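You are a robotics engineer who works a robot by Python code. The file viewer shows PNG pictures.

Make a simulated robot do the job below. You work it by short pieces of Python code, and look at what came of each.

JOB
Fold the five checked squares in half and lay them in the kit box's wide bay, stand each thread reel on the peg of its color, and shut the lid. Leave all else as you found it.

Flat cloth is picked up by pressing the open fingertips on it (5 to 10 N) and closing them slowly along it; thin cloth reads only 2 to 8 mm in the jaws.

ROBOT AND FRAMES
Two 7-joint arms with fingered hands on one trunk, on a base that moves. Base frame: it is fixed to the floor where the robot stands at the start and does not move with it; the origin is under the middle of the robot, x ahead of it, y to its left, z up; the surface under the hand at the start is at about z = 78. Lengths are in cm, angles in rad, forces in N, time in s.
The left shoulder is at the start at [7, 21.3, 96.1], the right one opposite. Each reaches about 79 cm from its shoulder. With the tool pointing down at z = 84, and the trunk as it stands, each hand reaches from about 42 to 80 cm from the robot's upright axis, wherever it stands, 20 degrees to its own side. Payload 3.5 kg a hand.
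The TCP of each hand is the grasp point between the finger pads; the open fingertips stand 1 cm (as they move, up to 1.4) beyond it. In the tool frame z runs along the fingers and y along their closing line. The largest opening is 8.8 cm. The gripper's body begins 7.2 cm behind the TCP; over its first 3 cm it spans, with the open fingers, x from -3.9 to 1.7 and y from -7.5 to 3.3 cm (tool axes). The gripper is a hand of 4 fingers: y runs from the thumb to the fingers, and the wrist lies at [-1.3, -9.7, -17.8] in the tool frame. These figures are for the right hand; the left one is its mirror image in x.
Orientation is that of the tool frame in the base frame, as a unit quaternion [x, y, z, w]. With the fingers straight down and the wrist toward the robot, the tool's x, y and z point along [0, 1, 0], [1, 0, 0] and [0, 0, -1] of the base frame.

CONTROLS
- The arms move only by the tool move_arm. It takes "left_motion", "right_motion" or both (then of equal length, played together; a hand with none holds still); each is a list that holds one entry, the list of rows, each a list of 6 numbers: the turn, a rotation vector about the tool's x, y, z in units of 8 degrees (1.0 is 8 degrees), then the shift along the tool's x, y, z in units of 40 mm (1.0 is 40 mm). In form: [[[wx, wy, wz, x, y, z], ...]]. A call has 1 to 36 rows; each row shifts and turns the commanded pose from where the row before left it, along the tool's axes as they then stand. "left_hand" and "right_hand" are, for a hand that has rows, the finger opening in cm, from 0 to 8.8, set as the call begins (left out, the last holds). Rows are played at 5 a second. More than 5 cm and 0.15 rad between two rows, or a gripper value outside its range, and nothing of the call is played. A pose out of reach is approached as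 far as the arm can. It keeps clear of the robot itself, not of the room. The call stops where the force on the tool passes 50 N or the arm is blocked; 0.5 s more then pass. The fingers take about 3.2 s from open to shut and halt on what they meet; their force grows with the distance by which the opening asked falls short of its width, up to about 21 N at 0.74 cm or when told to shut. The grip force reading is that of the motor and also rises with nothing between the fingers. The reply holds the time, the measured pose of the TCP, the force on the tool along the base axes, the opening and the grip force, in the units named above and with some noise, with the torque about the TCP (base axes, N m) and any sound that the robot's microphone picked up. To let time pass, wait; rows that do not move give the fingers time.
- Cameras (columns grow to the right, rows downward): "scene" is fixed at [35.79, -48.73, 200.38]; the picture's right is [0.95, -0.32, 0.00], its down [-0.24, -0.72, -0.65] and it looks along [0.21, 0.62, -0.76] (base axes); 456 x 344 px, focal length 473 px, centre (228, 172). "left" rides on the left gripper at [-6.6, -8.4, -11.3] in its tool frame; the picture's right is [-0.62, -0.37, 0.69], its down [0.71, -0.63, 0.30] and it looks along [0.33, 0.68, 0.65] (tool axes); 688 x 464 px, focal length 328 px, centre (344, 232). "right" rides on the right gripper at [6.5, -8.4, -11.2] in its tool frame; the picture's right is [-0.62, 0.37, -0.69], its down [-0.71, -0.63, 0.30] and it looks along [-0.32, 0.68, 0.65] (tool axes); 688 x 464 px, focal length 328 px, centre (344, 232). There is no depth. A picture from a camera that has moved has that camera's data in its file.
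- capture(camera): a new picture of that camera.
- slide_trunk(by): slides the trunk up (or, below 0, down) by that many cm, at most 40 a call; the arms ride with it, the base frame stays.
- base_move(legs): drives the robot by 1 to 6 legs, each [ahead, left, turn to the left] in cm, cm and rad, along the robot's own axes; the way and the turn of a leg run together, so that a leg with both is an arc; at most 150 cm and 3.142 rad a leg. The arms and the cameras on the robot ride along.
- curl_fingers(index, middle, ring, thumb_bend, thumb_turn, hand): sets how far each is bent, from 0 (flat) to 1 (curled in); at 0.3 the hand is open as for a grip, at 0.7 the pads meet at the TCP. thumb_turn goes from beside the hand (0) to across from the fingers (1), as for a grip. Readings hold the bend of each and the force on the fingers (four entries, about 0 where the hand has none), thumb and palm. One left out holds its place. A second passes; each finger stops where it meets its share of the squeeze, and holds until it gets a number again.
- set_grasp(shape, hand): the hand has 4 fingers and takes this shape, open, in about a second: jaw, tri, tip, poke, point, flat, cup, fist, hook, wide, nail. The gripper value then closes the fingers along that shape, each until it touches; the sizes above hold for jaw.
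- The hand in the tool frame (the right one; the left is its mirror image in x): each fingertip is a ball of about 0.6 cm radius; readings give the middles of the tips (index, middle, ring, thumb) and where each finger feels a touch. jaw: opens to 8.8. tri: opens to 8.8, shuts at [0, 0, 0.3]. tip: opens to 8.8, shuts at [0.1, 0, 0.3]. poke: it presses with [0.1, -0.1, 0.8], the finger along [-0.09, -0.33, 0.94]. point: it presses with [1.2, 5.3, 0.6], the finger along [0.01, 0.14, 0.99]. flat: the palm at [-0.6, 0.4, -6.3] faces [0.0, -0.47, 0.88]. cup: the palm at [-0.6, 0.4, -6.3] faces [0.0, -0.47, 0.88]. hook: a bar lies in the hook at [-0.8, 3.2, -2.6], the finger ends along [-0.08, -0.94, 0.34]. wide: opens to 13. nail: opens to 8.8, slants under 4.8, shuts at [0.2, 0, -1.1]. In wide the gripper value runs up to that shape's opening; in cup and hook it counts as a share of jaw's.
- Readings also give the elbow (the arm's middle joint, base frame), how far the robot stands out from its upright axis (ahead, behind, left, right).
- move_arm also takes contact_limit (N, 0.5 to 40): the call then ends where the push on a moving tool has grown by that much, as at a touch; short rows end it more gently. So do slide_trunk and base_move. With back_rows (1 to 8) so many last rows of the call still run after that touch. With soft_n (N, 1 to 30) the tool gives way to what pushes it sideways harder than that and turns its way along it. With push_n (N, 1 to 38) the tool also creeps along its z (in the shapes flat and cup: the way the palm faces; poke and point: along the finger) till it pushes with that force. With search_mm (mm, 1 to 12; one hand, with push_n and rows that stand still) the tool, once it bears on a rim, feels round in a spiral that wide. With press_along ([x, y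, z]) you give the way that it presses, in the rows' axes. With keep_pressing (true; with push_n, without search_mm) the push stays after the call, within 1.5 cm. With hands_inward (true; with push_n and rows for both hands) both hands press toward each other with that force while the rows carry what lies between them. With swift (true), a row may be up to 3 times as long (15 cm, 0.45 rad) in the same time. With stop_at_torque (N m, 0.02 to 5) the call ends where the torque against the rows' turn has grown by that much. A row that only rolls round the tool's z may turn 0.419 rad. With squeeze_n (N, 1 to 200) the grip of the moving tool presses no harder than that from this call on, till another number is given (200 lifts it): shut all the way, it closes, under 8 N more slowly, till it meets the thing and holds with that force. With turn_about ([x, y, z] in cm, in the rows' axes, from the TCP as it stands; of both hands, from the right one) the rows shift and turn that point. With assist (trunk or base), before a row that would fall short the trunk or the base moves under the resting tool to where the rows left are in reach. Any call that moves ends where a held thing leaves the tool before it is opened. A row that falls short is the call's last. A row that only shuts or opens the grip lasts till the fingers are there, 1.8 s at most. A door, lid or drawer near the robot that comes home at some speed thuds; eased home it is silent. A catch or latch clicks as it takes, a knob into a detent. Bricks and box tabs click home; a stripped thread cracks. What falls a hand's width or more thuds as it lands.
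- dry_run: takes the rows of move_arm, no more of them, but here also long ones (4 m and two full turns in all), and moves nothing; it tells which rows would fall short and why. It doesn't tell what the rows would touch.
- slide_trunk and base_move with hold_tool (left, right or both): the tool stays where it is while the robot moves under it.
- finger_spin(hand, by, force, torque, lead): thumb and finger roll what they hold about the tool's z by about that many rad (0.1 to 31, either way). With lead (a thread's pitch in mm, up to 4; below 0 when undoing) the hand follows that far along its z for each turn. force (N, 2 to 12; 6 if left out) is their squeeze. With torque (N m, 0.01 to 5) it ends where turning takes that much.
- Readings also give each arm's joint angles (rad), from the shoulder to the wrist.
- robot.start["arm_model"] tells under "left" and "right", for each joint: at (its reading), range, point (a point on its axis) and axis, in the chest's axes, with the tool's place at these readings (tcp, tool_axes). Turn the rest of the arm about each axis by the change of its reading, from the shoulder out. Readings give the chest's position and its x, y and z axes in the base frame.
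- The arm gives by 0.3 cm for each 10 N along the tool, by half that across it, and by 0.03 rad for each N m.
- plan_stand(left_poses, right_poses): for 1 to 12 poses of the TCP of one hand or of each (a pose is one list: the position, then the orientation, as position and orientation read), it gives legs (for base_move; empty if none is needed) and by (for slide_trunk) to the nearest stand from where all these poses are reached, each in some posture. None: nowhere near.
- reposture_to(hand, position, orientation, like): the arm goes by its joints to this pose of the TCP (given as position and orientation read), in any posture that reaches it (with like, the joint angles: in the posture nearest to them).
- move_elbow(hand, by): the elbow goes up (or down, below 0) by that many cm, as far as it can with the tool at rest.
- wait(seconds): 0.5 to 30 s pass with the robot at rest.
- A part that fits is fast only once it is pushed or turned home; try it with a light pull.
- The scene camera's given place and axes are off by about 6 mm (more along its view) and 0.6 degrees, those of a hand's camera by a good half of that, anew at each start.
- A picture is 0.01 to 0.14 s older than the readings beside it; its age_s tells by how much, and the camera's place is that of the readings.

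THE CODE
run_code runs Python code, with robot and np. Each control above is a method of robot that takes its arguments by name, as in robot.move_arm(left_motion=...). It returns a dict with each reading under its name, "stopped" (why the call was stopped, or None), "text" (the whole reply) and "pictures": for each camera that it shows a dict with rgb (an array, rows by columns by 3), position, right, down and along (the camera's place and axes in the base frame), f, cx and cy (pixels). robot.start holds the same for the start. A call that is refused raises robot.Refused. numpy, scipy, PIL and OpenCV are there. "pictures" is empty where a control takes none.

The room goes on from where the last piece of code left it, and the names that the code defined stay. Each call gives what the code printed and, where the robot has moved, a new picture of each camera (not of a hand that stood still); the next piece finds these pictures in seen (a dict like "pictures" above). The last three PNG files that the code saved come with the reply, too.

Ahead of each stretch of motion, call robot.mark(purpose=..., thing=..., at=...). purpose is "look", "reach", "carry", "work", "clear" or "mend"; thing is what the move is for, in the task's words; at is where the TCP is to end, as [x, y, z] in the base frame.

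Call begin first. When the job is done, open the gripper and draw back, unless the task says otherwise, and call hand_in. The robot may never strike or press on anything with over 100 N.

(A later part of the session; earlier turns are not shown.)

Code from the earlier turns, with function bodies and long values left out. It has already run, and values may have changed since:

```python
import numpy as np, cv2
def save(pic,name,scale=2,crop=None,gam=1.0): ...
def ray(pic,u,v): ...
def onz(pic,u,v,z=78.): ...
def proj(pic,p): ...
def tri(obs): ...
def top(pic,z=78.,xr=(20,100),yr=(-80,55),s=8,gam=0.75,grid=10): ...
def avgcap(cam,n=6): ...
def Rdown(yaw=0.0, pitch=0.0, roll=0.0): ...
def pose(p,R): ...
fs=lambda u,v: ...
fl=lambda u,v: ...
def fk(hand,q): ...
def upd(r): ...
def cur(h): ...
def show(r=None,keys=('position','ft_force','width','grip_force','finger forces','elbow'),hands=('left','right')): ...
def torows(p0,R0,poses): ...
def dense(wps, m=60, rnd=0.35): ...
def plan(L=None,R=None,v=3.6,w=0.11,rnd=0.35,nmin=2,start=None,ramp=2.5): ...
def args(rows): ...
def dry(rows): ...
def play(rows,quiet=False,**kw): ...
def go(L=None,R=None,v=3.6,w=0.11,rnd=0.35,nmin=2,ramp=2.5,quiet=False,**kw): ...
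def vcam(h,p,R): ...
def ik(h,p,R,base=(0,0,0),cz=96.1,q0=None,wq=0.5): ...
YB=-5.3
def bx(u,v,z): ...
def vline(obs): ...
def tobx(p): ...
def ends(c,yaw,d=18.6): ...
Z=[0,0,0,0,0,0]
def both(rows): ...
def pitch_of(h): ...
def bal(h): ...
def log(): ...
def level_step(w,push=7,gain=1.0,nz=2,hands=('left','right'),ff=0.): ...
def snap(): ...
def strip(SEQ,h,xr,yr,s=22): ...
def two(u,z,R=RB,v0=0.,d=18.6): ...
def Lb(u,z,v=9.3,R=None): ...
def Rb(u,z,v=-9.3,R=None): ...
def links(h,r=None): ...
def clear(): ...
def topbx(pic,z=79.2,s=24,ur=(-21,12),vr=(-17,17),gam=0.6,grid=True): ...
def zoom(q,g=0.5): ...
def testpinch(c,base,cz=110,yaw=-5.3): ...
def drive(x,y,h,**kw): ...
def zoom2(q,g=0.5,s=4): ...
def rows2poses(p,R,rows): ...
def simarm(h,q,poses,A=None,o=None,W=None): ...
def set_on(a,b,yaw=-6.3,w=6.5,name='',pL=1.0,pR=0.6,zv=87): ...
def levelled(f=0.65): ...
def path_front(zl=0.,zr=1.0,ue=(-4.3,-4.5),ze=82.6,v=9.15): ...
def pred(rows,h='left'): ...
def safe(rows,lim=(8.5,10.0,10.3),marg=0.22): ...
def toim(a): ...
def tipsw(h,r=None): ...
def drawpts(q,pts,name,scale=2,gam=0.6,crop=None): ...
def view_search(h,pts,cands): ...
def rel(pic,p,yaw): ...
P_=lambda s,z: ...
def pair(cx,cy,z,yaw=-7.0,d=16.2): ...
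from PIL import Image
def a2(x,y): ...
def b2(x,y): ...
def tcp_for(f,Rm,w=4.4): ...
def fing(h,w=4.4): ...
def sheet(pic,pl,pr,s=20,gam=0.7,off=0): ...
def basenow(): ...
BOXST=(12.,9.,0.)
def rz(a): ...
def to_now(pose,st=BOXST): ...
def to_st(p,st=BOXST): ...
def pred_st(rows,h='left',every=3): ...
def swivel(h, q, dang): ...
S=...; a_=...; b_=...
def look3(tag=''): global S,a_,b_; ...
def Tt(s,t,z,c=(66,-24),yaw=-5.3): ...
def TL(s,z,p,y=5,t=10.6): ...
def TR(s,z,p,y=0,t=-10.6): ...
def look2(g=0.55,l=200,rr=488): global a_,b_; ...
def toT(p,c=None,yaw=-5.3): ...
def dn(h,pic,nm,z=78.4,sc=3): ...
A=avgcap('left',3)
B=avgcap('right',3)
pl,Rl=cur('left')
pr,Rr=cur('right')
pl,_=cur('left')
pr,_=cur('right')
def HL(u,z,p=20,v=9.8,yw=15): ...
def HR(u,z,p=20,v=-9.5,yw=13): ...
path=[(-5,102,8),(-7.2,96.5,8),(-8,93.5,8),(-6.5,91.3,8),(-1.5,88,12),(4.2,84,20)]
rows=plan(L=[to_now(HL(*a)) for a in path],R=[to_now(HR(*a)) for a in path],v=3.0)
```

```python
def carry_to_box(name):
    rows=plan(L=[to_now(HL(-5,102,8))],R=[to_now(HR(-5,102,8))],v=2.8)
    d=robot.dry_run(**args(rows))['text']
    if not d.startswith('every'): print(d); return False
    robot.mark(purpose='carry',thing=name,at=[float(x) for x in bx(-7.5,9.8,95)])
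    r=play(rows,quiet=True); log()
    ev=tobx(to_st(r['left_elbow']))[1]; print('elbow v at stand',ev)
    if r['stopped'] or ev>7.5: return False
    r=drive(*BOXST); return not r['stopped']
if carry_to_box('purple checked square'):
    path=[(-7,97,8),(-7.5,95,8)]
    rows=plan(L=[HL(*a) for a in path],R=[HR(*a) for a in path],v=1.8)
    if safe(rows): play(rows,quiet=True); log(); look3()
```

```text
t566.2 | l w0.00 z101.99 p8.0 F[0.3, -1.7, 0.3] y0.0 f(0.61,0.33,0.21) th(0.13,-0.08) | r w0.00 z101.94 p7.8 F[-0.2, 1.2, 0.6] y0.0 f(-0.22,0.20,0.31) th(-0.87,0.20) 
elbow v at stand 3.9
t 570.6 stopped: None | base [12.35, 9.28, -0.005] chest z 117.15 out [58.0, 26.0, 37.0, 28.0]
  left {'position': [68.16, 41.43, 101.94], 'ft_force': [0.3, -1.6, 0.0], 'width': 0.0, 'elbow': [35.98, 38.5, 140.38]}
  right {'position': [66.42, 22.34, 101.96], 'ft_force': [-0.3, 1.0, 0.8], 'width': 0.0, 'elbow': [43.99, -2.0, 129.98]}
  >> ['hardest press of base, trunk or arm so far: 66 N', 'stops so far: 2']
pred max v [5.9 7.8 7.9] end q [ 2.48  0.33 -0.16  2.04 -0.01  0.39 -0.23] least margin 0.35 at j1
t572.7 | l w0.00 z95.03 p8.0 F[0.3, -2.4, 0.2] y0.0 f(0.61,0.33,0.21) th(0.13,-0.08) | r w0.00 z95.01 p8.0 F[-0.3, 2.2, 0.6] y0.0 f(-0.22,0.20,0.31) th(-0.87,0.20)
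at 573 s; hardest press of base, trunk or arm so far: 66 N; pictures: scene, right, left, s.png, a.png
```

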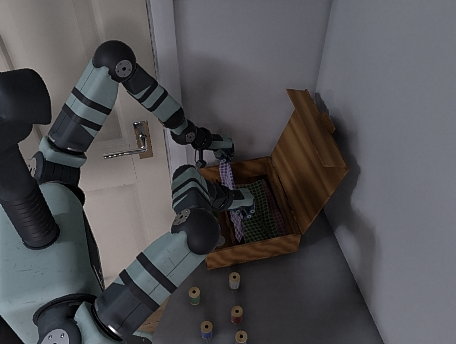

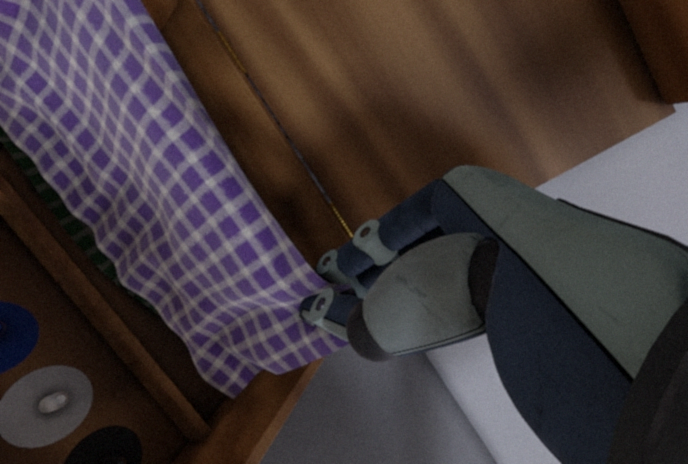

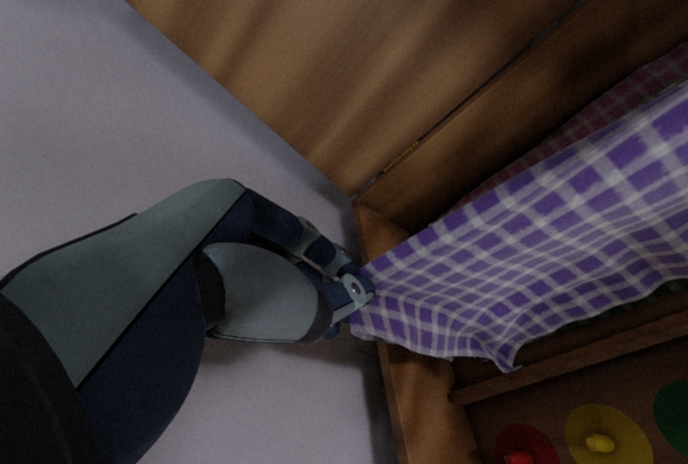

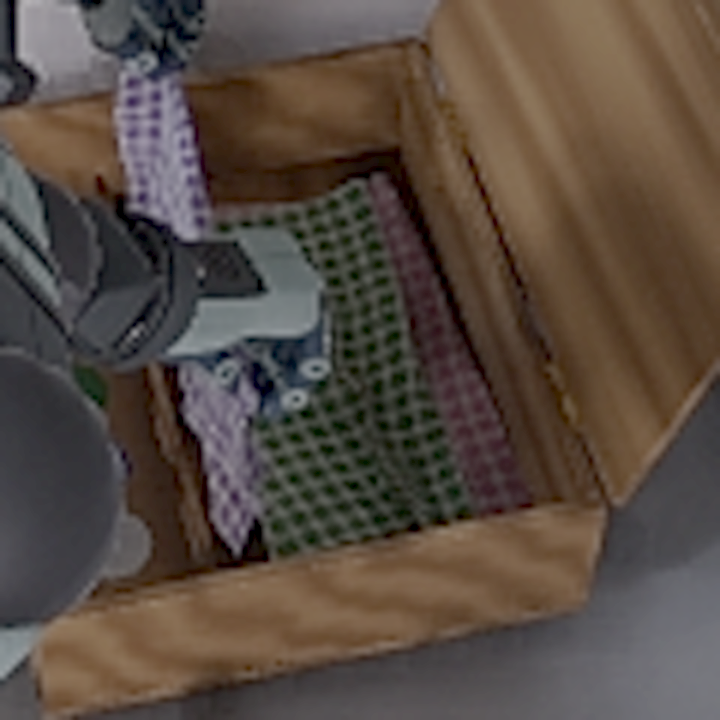

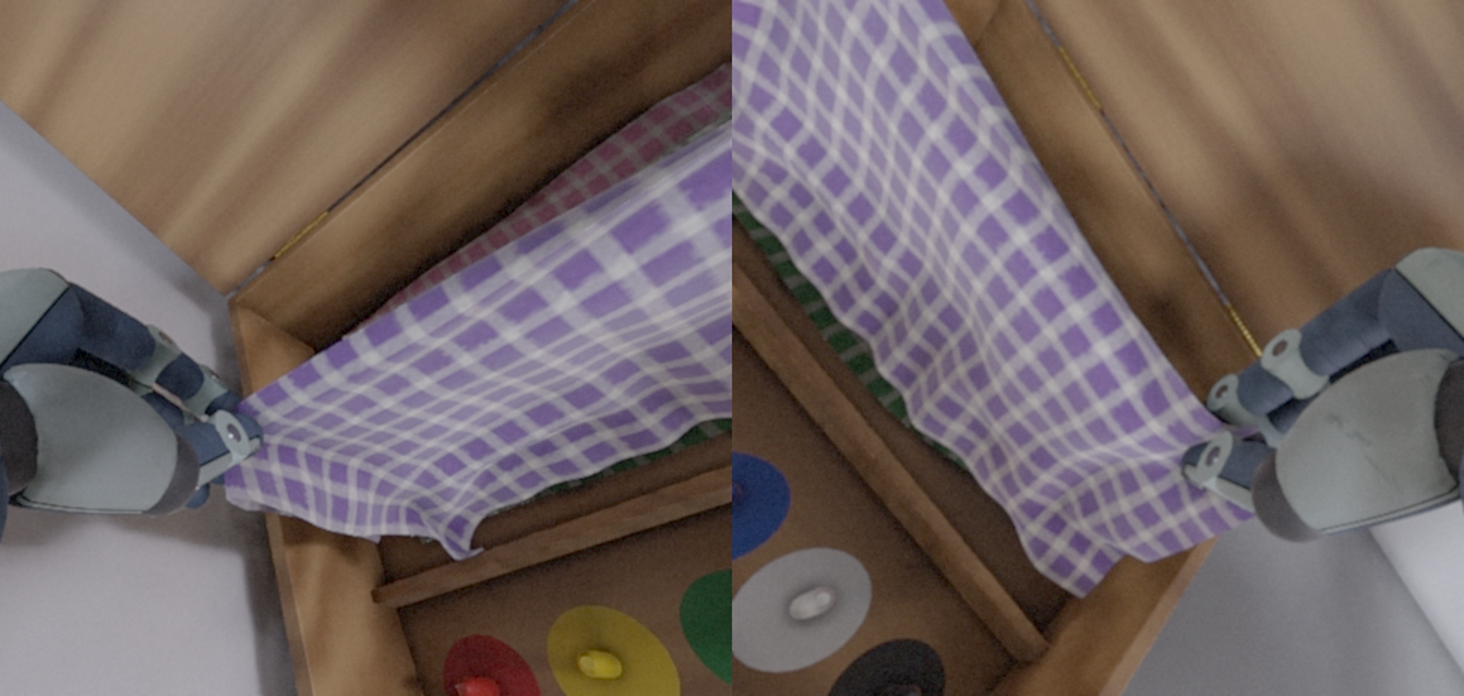

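```python
path=[(-8.3,93.2,8),(-7,91,8),(-2,87.8,12),(1,86,16)]
rows=plan(L=[HL(*a,v=9.65) for a in path],R=[HR(*a,v=-9.35) for a in path],v=1.2)
if safe(rows):
    robot.mark(purpose='carry',thing='purple checked square',at=[float(x) for x in bx(4,9.65,84)])
    play(rows,quiet=True); log(); look3()
```

```text
pred max v [6.4 7.9 7.9] end q [ 2.02  0.31 -0.02  1.65 -0.02  0.56 -0.17] least margin 0.46 at j4
t576.2 | l w0.00 z86.02 p15.8 F[0.3, -1.5, 0.4] y0.0 f(0.61,0.33,0.21) th(0.13,-0.08) | r w0.00 z86.02 p15.9 F[-0.2, 1.0, 1.3] y0.0 f(-0.22,0.20,0.31) th(-0.87,0.20)
at 576 s; hardest press of base, trunk or arm so far: 66 N; pictures: scene, right, left, s.png, a.png
```

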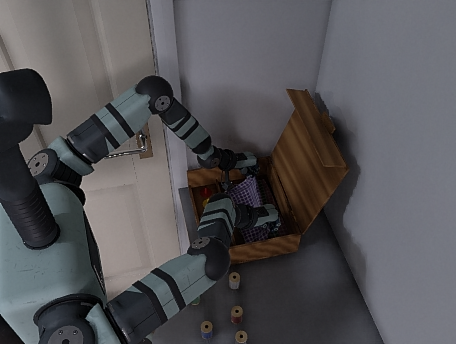

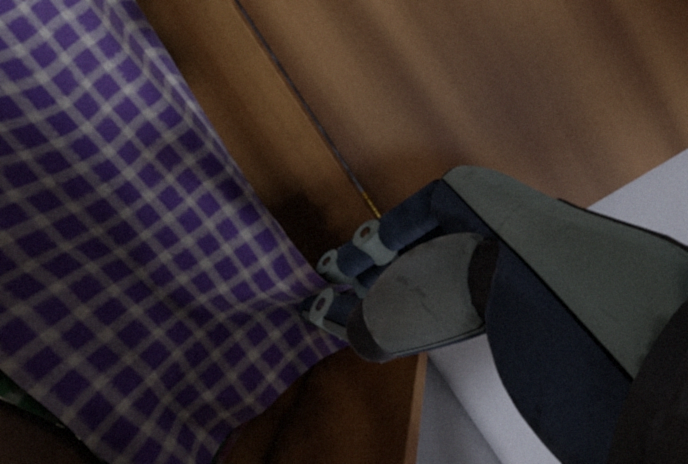

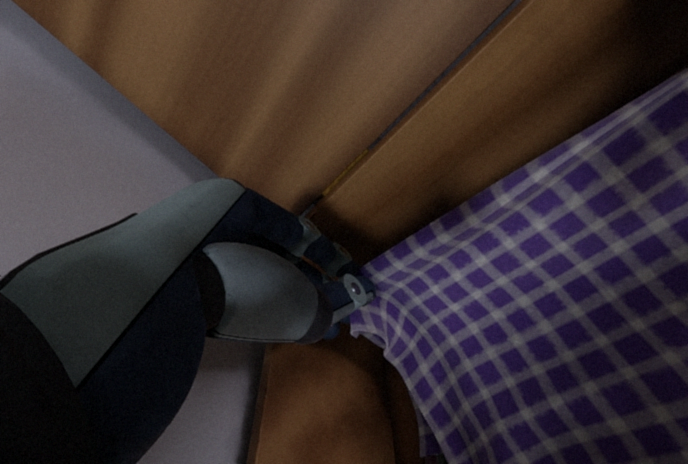

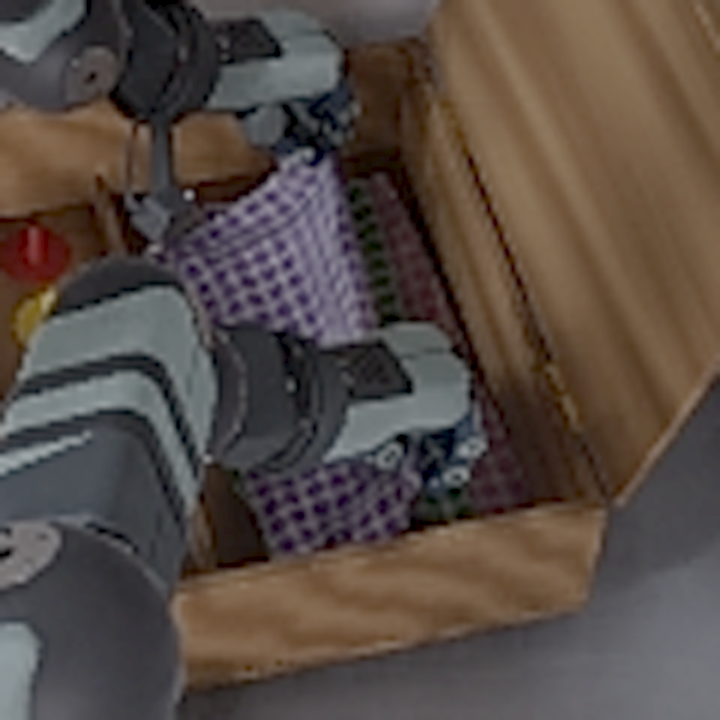

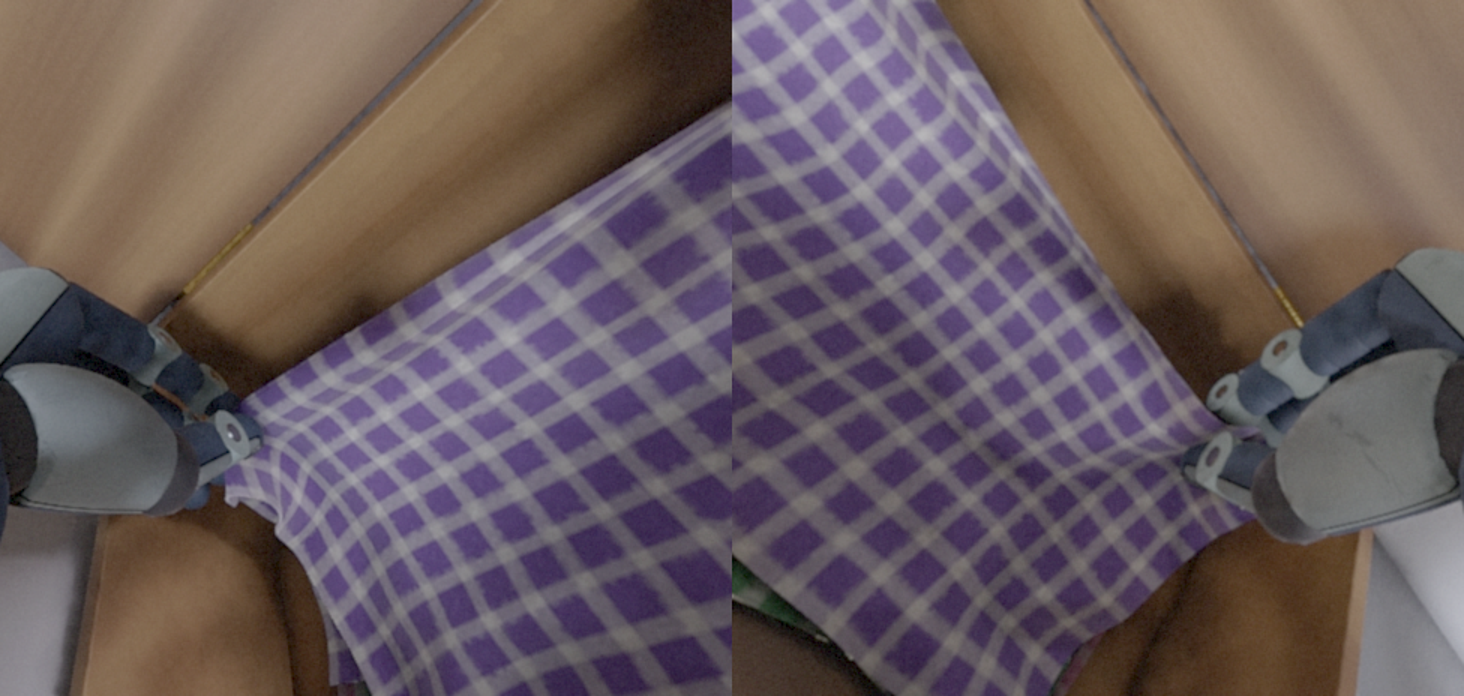

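```python
print('lower corner',tobx(onz(a_,200+332/1.5,683/1.5,80.3)))
path=[(3.0,84.5,18),(4.2,83.3,20)]
rows=plan(L=[HL(*a,v=9.55) for a in path],R=[HR(*a,v=-9.25) for a in path],v=0.9)
if safe(rows):
    play(rows,quiet=True); log()
    robot.mark(purpose='clear',thing='purple checked square',at=[float(x) for x in bx(1,6,94)])
    rows=plan(L=[HL(4.0,83.9,v=9.55)],R=[HR(4.0,83.9,v=-9.25)],v=0.1,nmin=7)
    play(rows,left_hand=2.8,right_hand=2.8,quiet=True); log()
    rows=plan(L=[HL(3.6,88.5,v=9.4)],R=[HR(3.6,88.5,v=-9.4)],v=1.3)
    if safe(rows): play(rows,quiet=True); log(); look3()
```

```text
lower corner [-4.1 11.9]
pred max v [5.4 7.2 7.2] end q [ 1.87  0.28  0.02  1.47 -0.02  0.6  -0.15] least margin 0.68 at j2
t578.1 | l w0.00 z83.32 p20.0 F[0.6, -0.6, 0.3] y0.0 f(0.49,0.33,0.14) th(0.13,-0.08) | r w0.00 z83.25 p20.1 F[-0.4, 0.6, 1.5] y-9.2 f(-0.22,0.20,0.31) th(-0.87,0.20) 
t581.0 | l w2.85 z83.81 p20.0 F[0.6, -0.2, 0.4] y0.0 f(1.96,0.23,0.30) th(-2.06,0.16) | r w2.94 z83.95 p20.2 F[-1.2, -0.1, 1.3] y-4.1 f(2.00,0.22,0.28) th(-2.09,0.23) 
pred max v [4.9 6.6 6.8] end q [ 2.04  0.29  0.    1.61  0.    0.57 -0.15] least margin 0.68 at j2
t582.7 | l w2.85 z88.49 p19.9 F[0.7, -0.3, 0.1] y0.0 f(1.96,0.23,0.30) th(-2.06,0.16) | r w2.94 z88.44 p19.7 F[-0.6, 0.3, 1.4] y-5.0 f(2.02,0.22,0.26) th(-2.09,0.23)
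at 583 s; hardest press of base, trunk or arm so far: 66 N; pictures: scene, right, left, s.png, a.png
```

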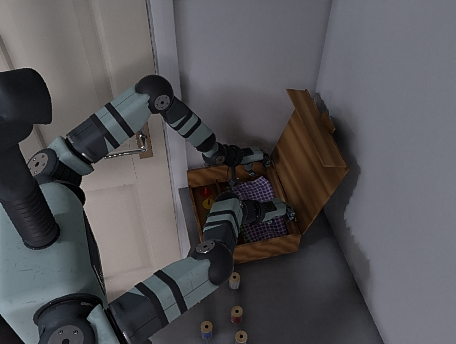

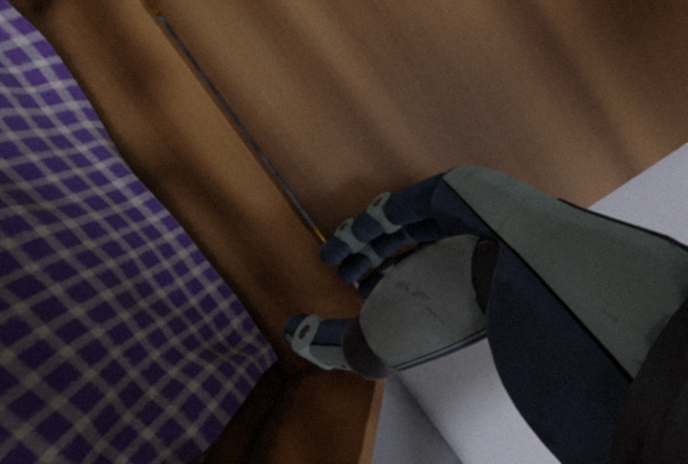

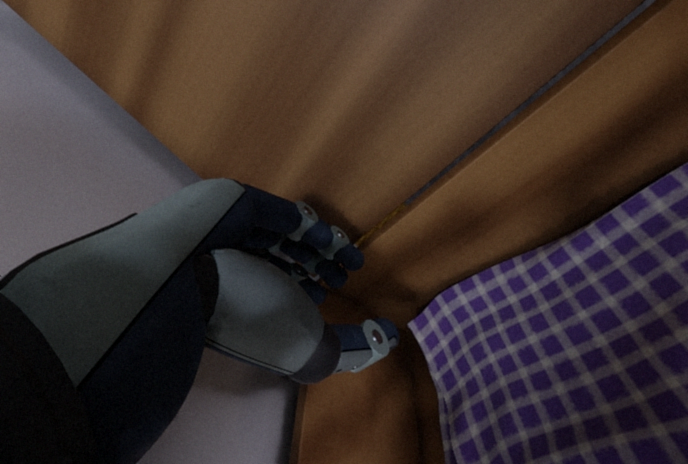

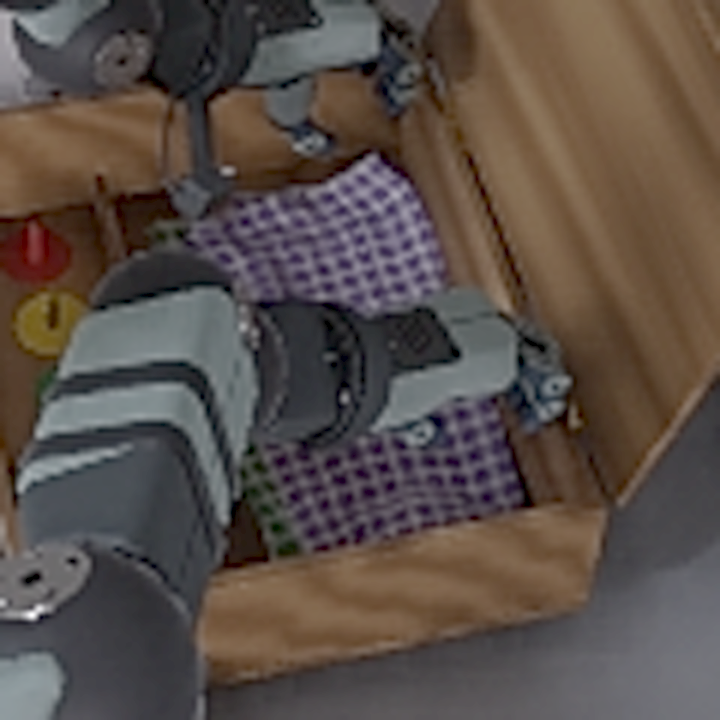

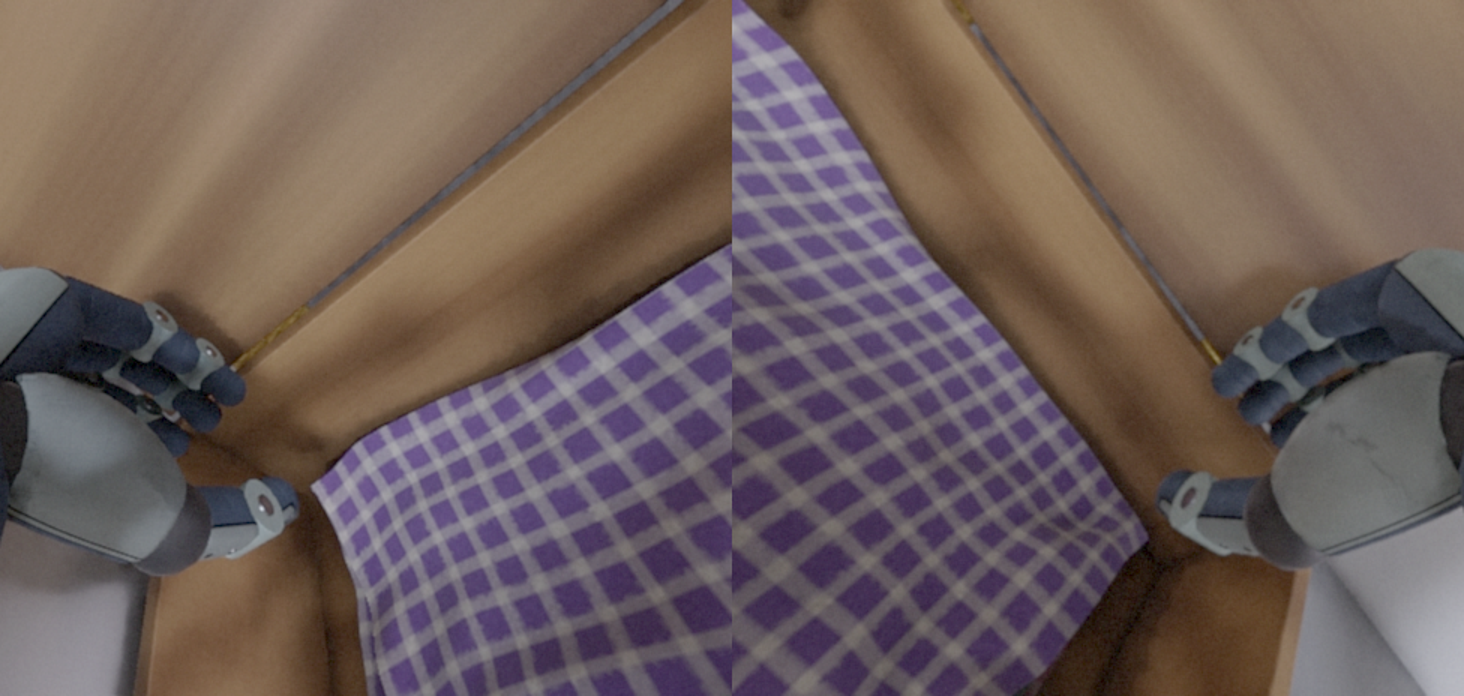

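```python
def exit_box(w=6.5):
    rows=plan(L=[Lb(1,94,6),Lb(-5,99,-3,Rdown(YB,5))],R=[Rb(1,94,-14),Rb(-4,99,-28,Rdown(YB,5))],v=3.0)
    if safe(rows):
        play(rows,left_hand=w,right_hand=w,quiet=True); log()
        global A,B,S
        A=avgcap('left',3);B=avgcap('right',3);S=avgcap('scene',4)
        Image.fromarray(np.hstack([topbx(p,81.5,16,(-20,10),(-17,17)) for p in (A,B,S)])).save('t.png')
        save(S,'s.png',6,(200,150,320,270),0.55)
robot.mark(purpose='reach',thing='yellow checked square',at=[71.5,-45.5,90])
exit_box()
```

```text
pred max v [4.8 6.3 6.4] end q [ 2.54  0.18  0.1   2.03  0.08  0.21 -0.19] least margin 0.42 at j1
t585.2 | l w6.46 z99.05 p5.4 F[0.5, 0.0, 0.1] y0.0 f(3.80,0.40,0.39) th(-3.89,0.30) | r w6.37 z98.96 p4.8 F[-0.4, -0.1, 0.8] y0.0 f(3.81,0.47,0.25) th(-4.00,0.21)
at 585 s; hardest press of base, trunk or arm so far: 66 N; pictures: scene, right, left, t.png, s.png
```

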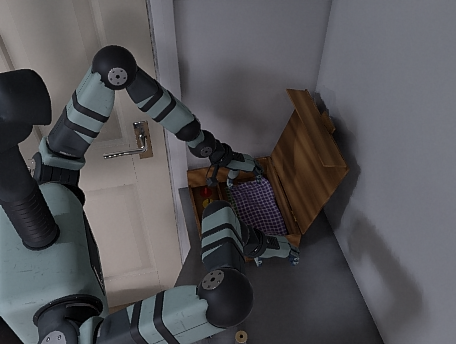

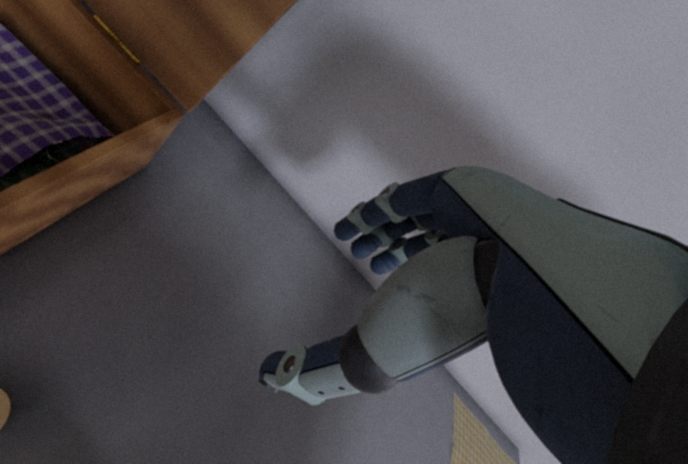

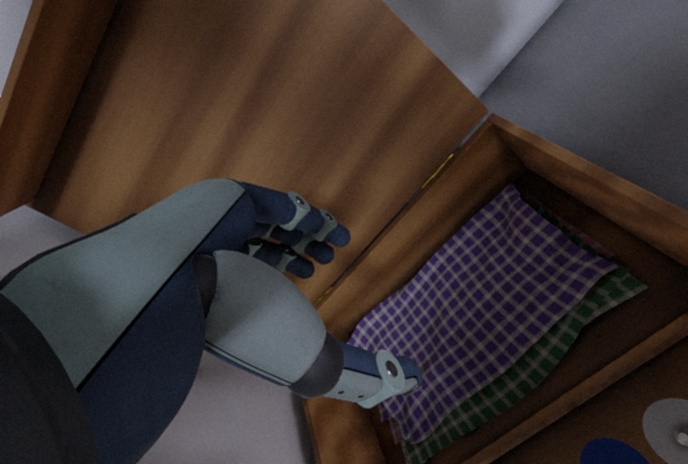

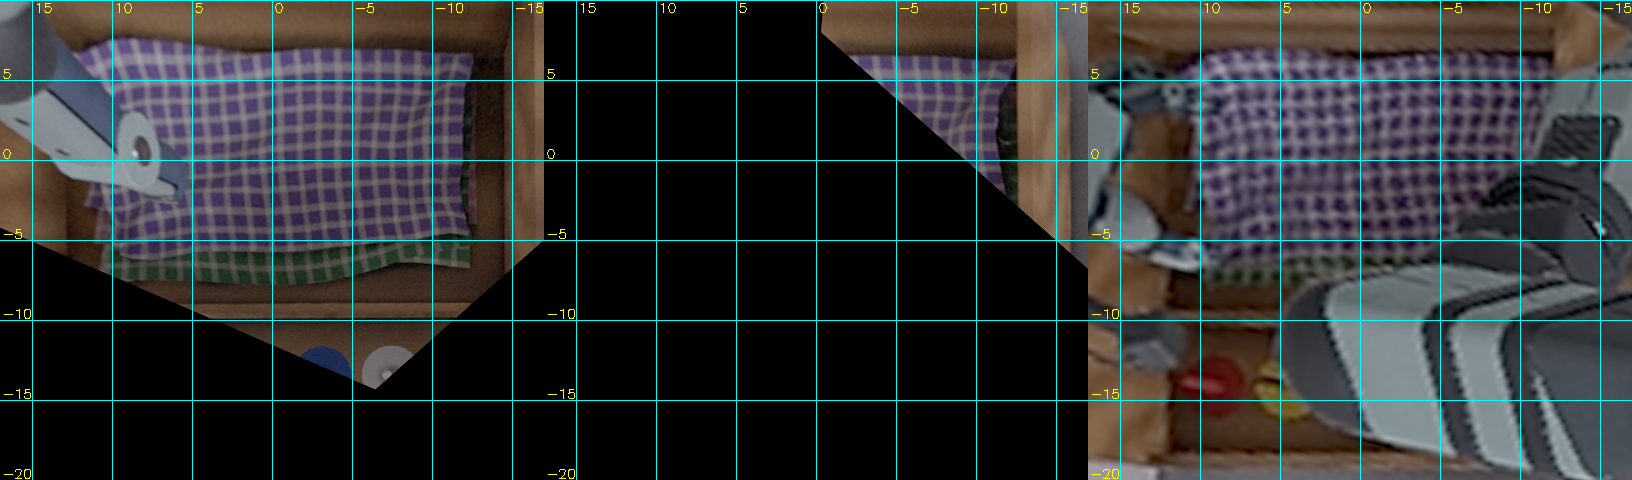

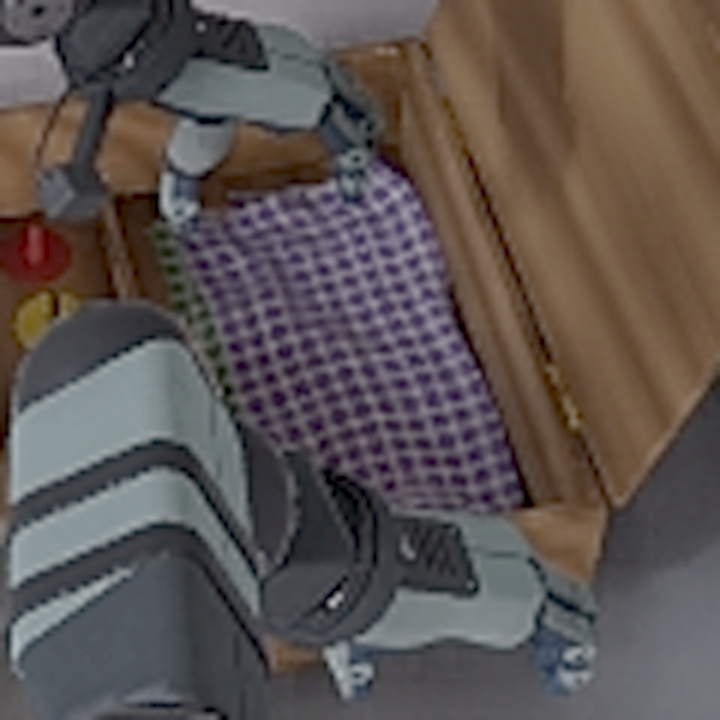

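```python
r=drive(7.5,-35,-0.2)
a,b=ends((66,-54.4),-5.5,20)
rows=plan(L=[([*a,96],Rdown(-5.5,0))],R=[([*b,96],Rdown(-5.5,0))],v=3.2)
d=robot.dry_run(**args(rows))['text']; print(d[:200])
if d.startswith('every') and not r['stopped']:
    play(rows,quiet=True); log()
    A=avgcap('left',3); B=avgcap('right',3)
    ta=top(A,78.3,(50,88),(-72,-36),s=20,gam=0.6,grid=5); tb=top(B,78.3,(50,88),(-72,-36),s=20,gam=0.6,grid=5)
    Image.fromarray(np.hstack([ta,tb])).save('t.png')
```

```text
t 588.1 stopped: None | base [7.44, -35.76, -0.204] chest z 117.22 out [60.0, 26.0, 32.0, 31.0]
  left {'position': [64.66, -26.96, 98.99], 'ft_force': [0.4, -0.3, 0.2], 'width': 6.46, 'elbow': [37.79, -15.61, 139.79]}
  right {'position': [58.51, -51.19, 98.98], 'ft_force': [-0.7, -0.4, 0.4], 'width': 6.37, 'elbow': [35.21, -67.33, 130.28]}
  >> ['hardest press of base, trunk or arm so far: 66 N', 'stops so far: 2']
every row is in reach
left fingertips at the last pose, as now bent (base frame): [[70.6, -45.5, 95.5], [70.9, -44.1, 95.5], [71.0, -42.7, 95.9], [63.0, -44.2, 95.7]]
right fingertips at the last pose
t590.8 | l w6.46 z95.92 p-0.1 F[0.5, 0.1, 0.1] y0.0 f(3.80,0.40,0.39) th(-3.89,0.30) | r w6.37 z95.96 p0.1 F[-0.7, -0.5, 0.1] y0.0 f(3.81,0.47,0.25) th(-4.00,0.21)
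at 591 s; hardest press of base, trunk or arm so far: 66 N; pictures: scene, right, left, t.png
```

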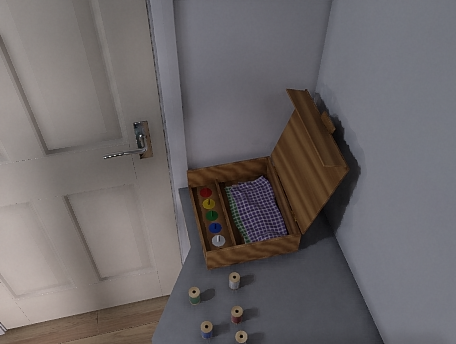

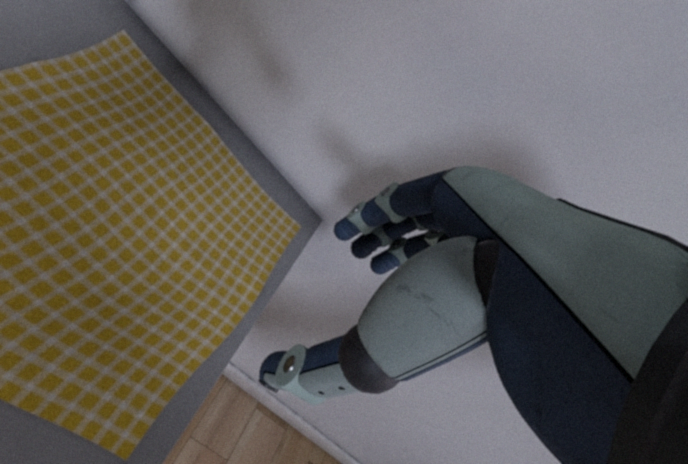

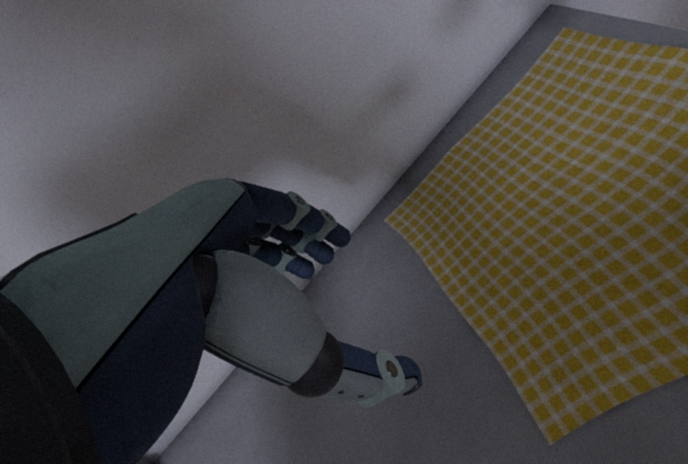

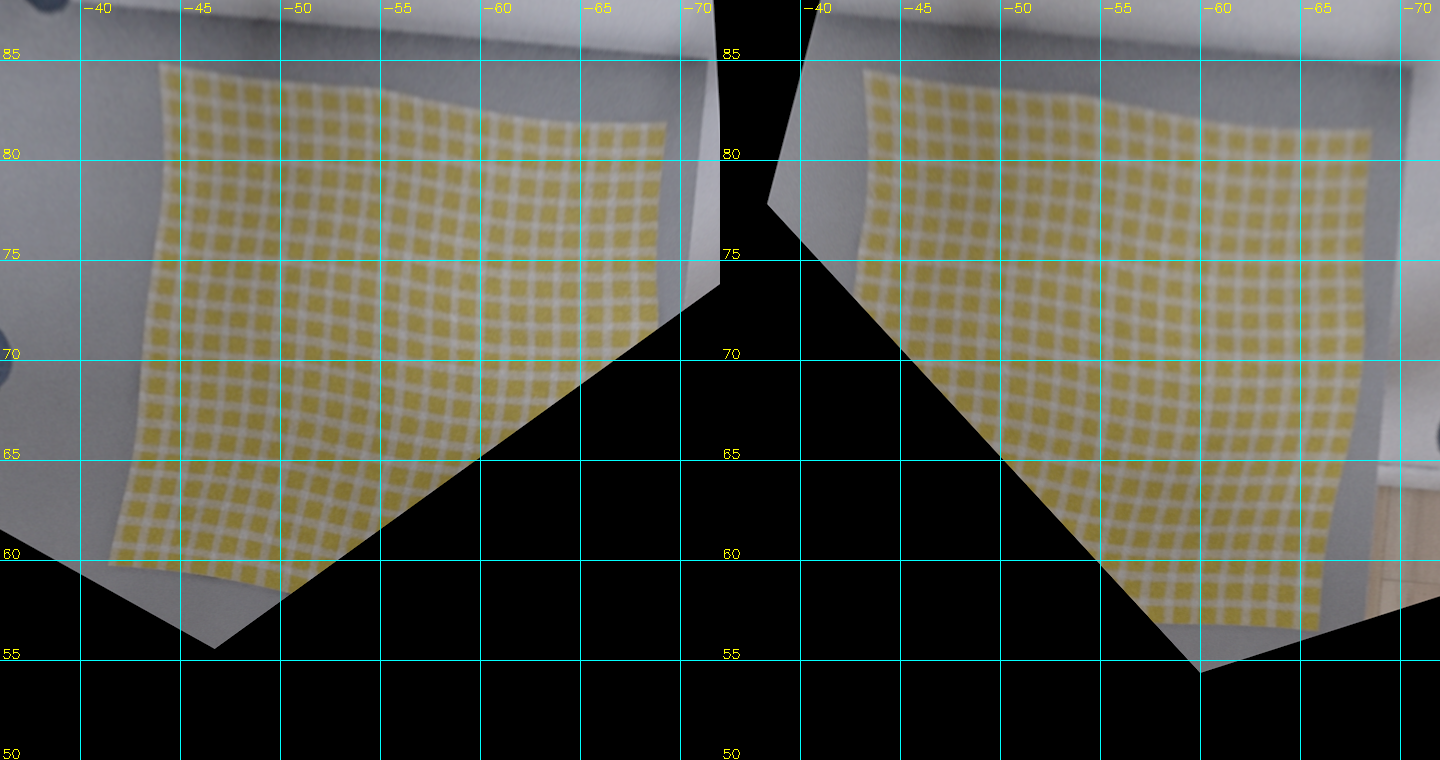

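```python
a=np.array([71.6,-45.9]); b=np.array([69.15,-65.2])
ok=set_on(a,b,-7.0,6.5,'yellow checked square',pL=0.6,pR=0.6,zv=85)
if ok:
    for i in range(3):
        if levelled(0.75): break
        level_step(None,push=8,gain=0.8)
    if levelled(0.85):
        upd(robot.move_arm(**both([Z]*14),left_hand=0,right_hand=0,push_n=6)); log()
    look2()
```

```text
pred max v [-63.4 -74.7 -74.9] end q [ 1.67 -0.26  0.35  0.95  0.48 -0.02  0.08] least margin 0.14 at j2
t592.8 | l w6.46 z79.91 p0.5 F[0.3, -0.3, 0.0] y0.0 f(3.80,0.40,0.39) th(-3.89,0.30) | r w6.37 z79.84 p0.5 F[-0.4, -0.1, 0.5] y0.0 f(3.81,0.47,0.25) th(-4.00,0.21) 
t594.1 | l w6.40 z79.35 p1.1 F[0.1, -0.2, 7.6] y0.2 f(3.79,0.40,0.40) th(-3.89,0.30) | r w6.40 z79.21 p1.0 F[-1.4, -0.4, 8.6] y1.9 f(3.81,0.47,0.25) th(-4.01,0.21) 
t600.9 | l w0.06 z79.37 p0.9 F[2.1, -1.5, 6.0] y-1.7 f(0.27,0.17,0.36) th(-0.39,0.06) | r w0.00 z79.22 p0.6 F[-2.8, 0.6, 6.2] y0.3 f(-0.28,0.24,0.29) th(-1.05,0.14)
at 601 s; hardest press of base, trunk or arm so far: 66 N; pictures: scene, right, left, a.png
```

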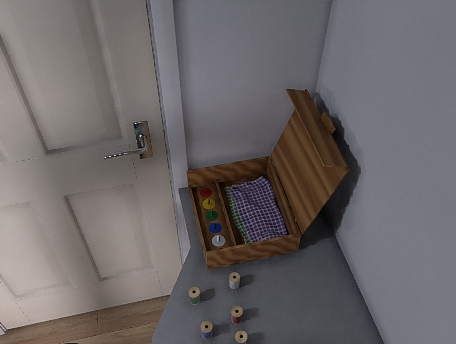

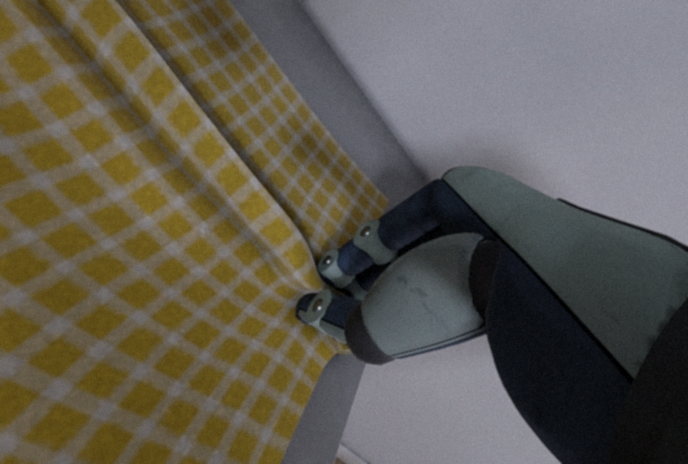

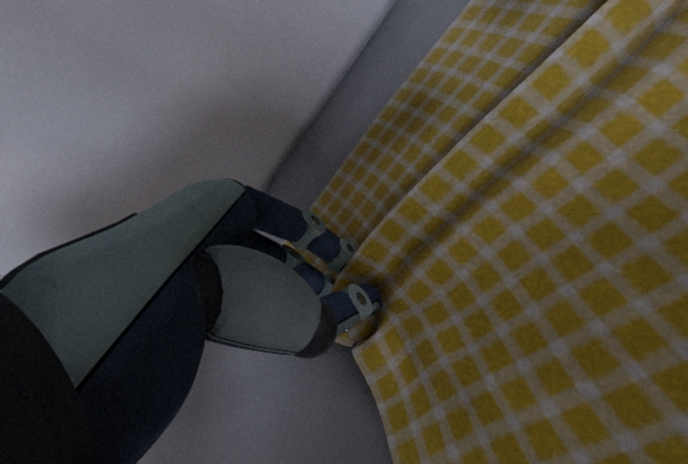

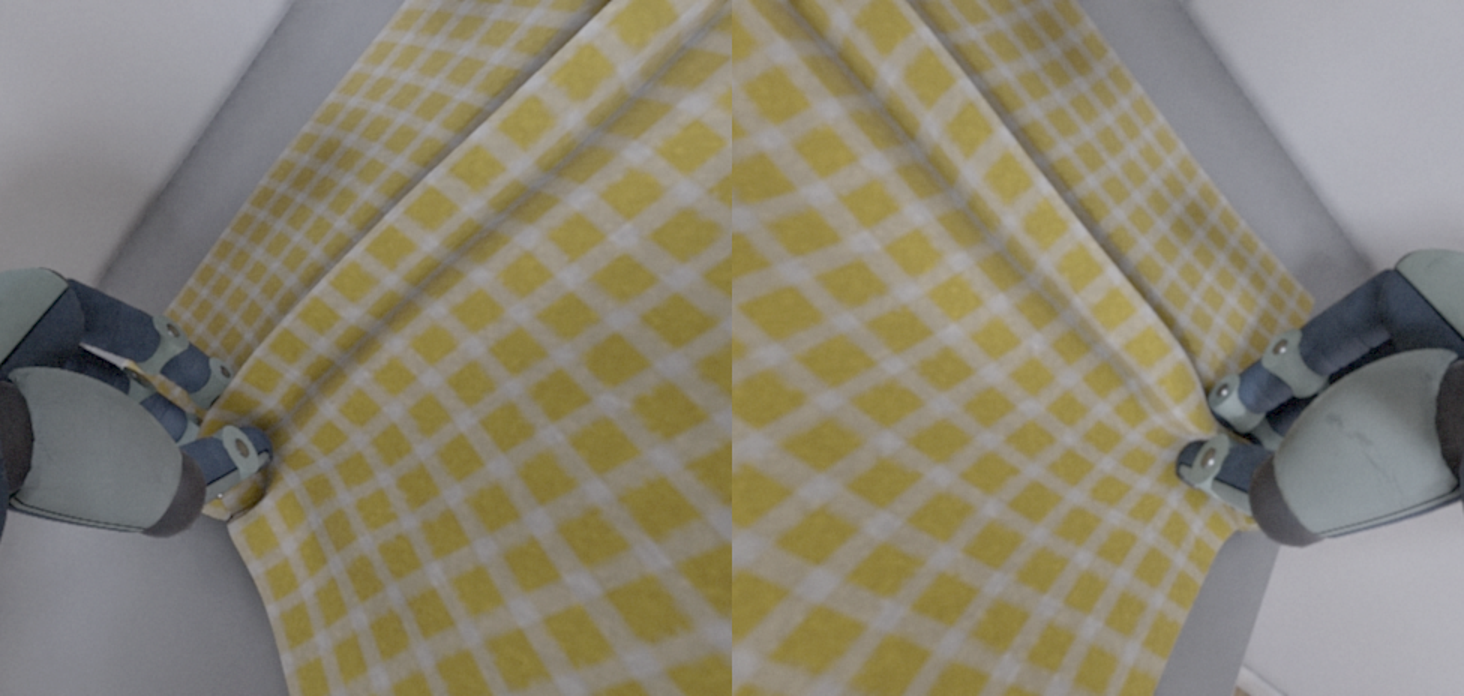

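```python
pl,Rl=cur('left'); pr,Rr=cur('right'); print(np.linalg.norm(pl-pr))
robot.mark(purpose='carry',thing='yellow checked square',at=[float(pl[0]),float(pl[1]),96.])
r=go(L=[(pl+[0,0,6],Rl),(pl+[-2,1,17],Rdown(-7,6))],R=[(pr+[0,0,6],Rr),(pr+[-2,1,17],Rdown(-7,6))],v=1.7,quiet=True); log(); look2()
pl,_=cur('left');pr,_=cur('right')
Image.fromarray(np.hstack([sheet(a_,pl,pr)[:400],sheet(b_,pl,pr)[:400]])).save('t.png')
```

```text
19.31502523943471
t603.8 | l w0.03 z95.91 p5.5 F[0.4, -0.4, 0.0] y0.0 f(0.22,0.14,0.23) th(-0.34,0.12) | r w0.00 z95.96 p5.5 F[-0.6, -0.1, 0.7] y0.0 f(-0.21,0.30,0.29) th(-1.05,0.14)
at 604 s; hardest press of base, trunk or arm so far: 66 N; pictures: scene, right, left, a.png, t.png
```

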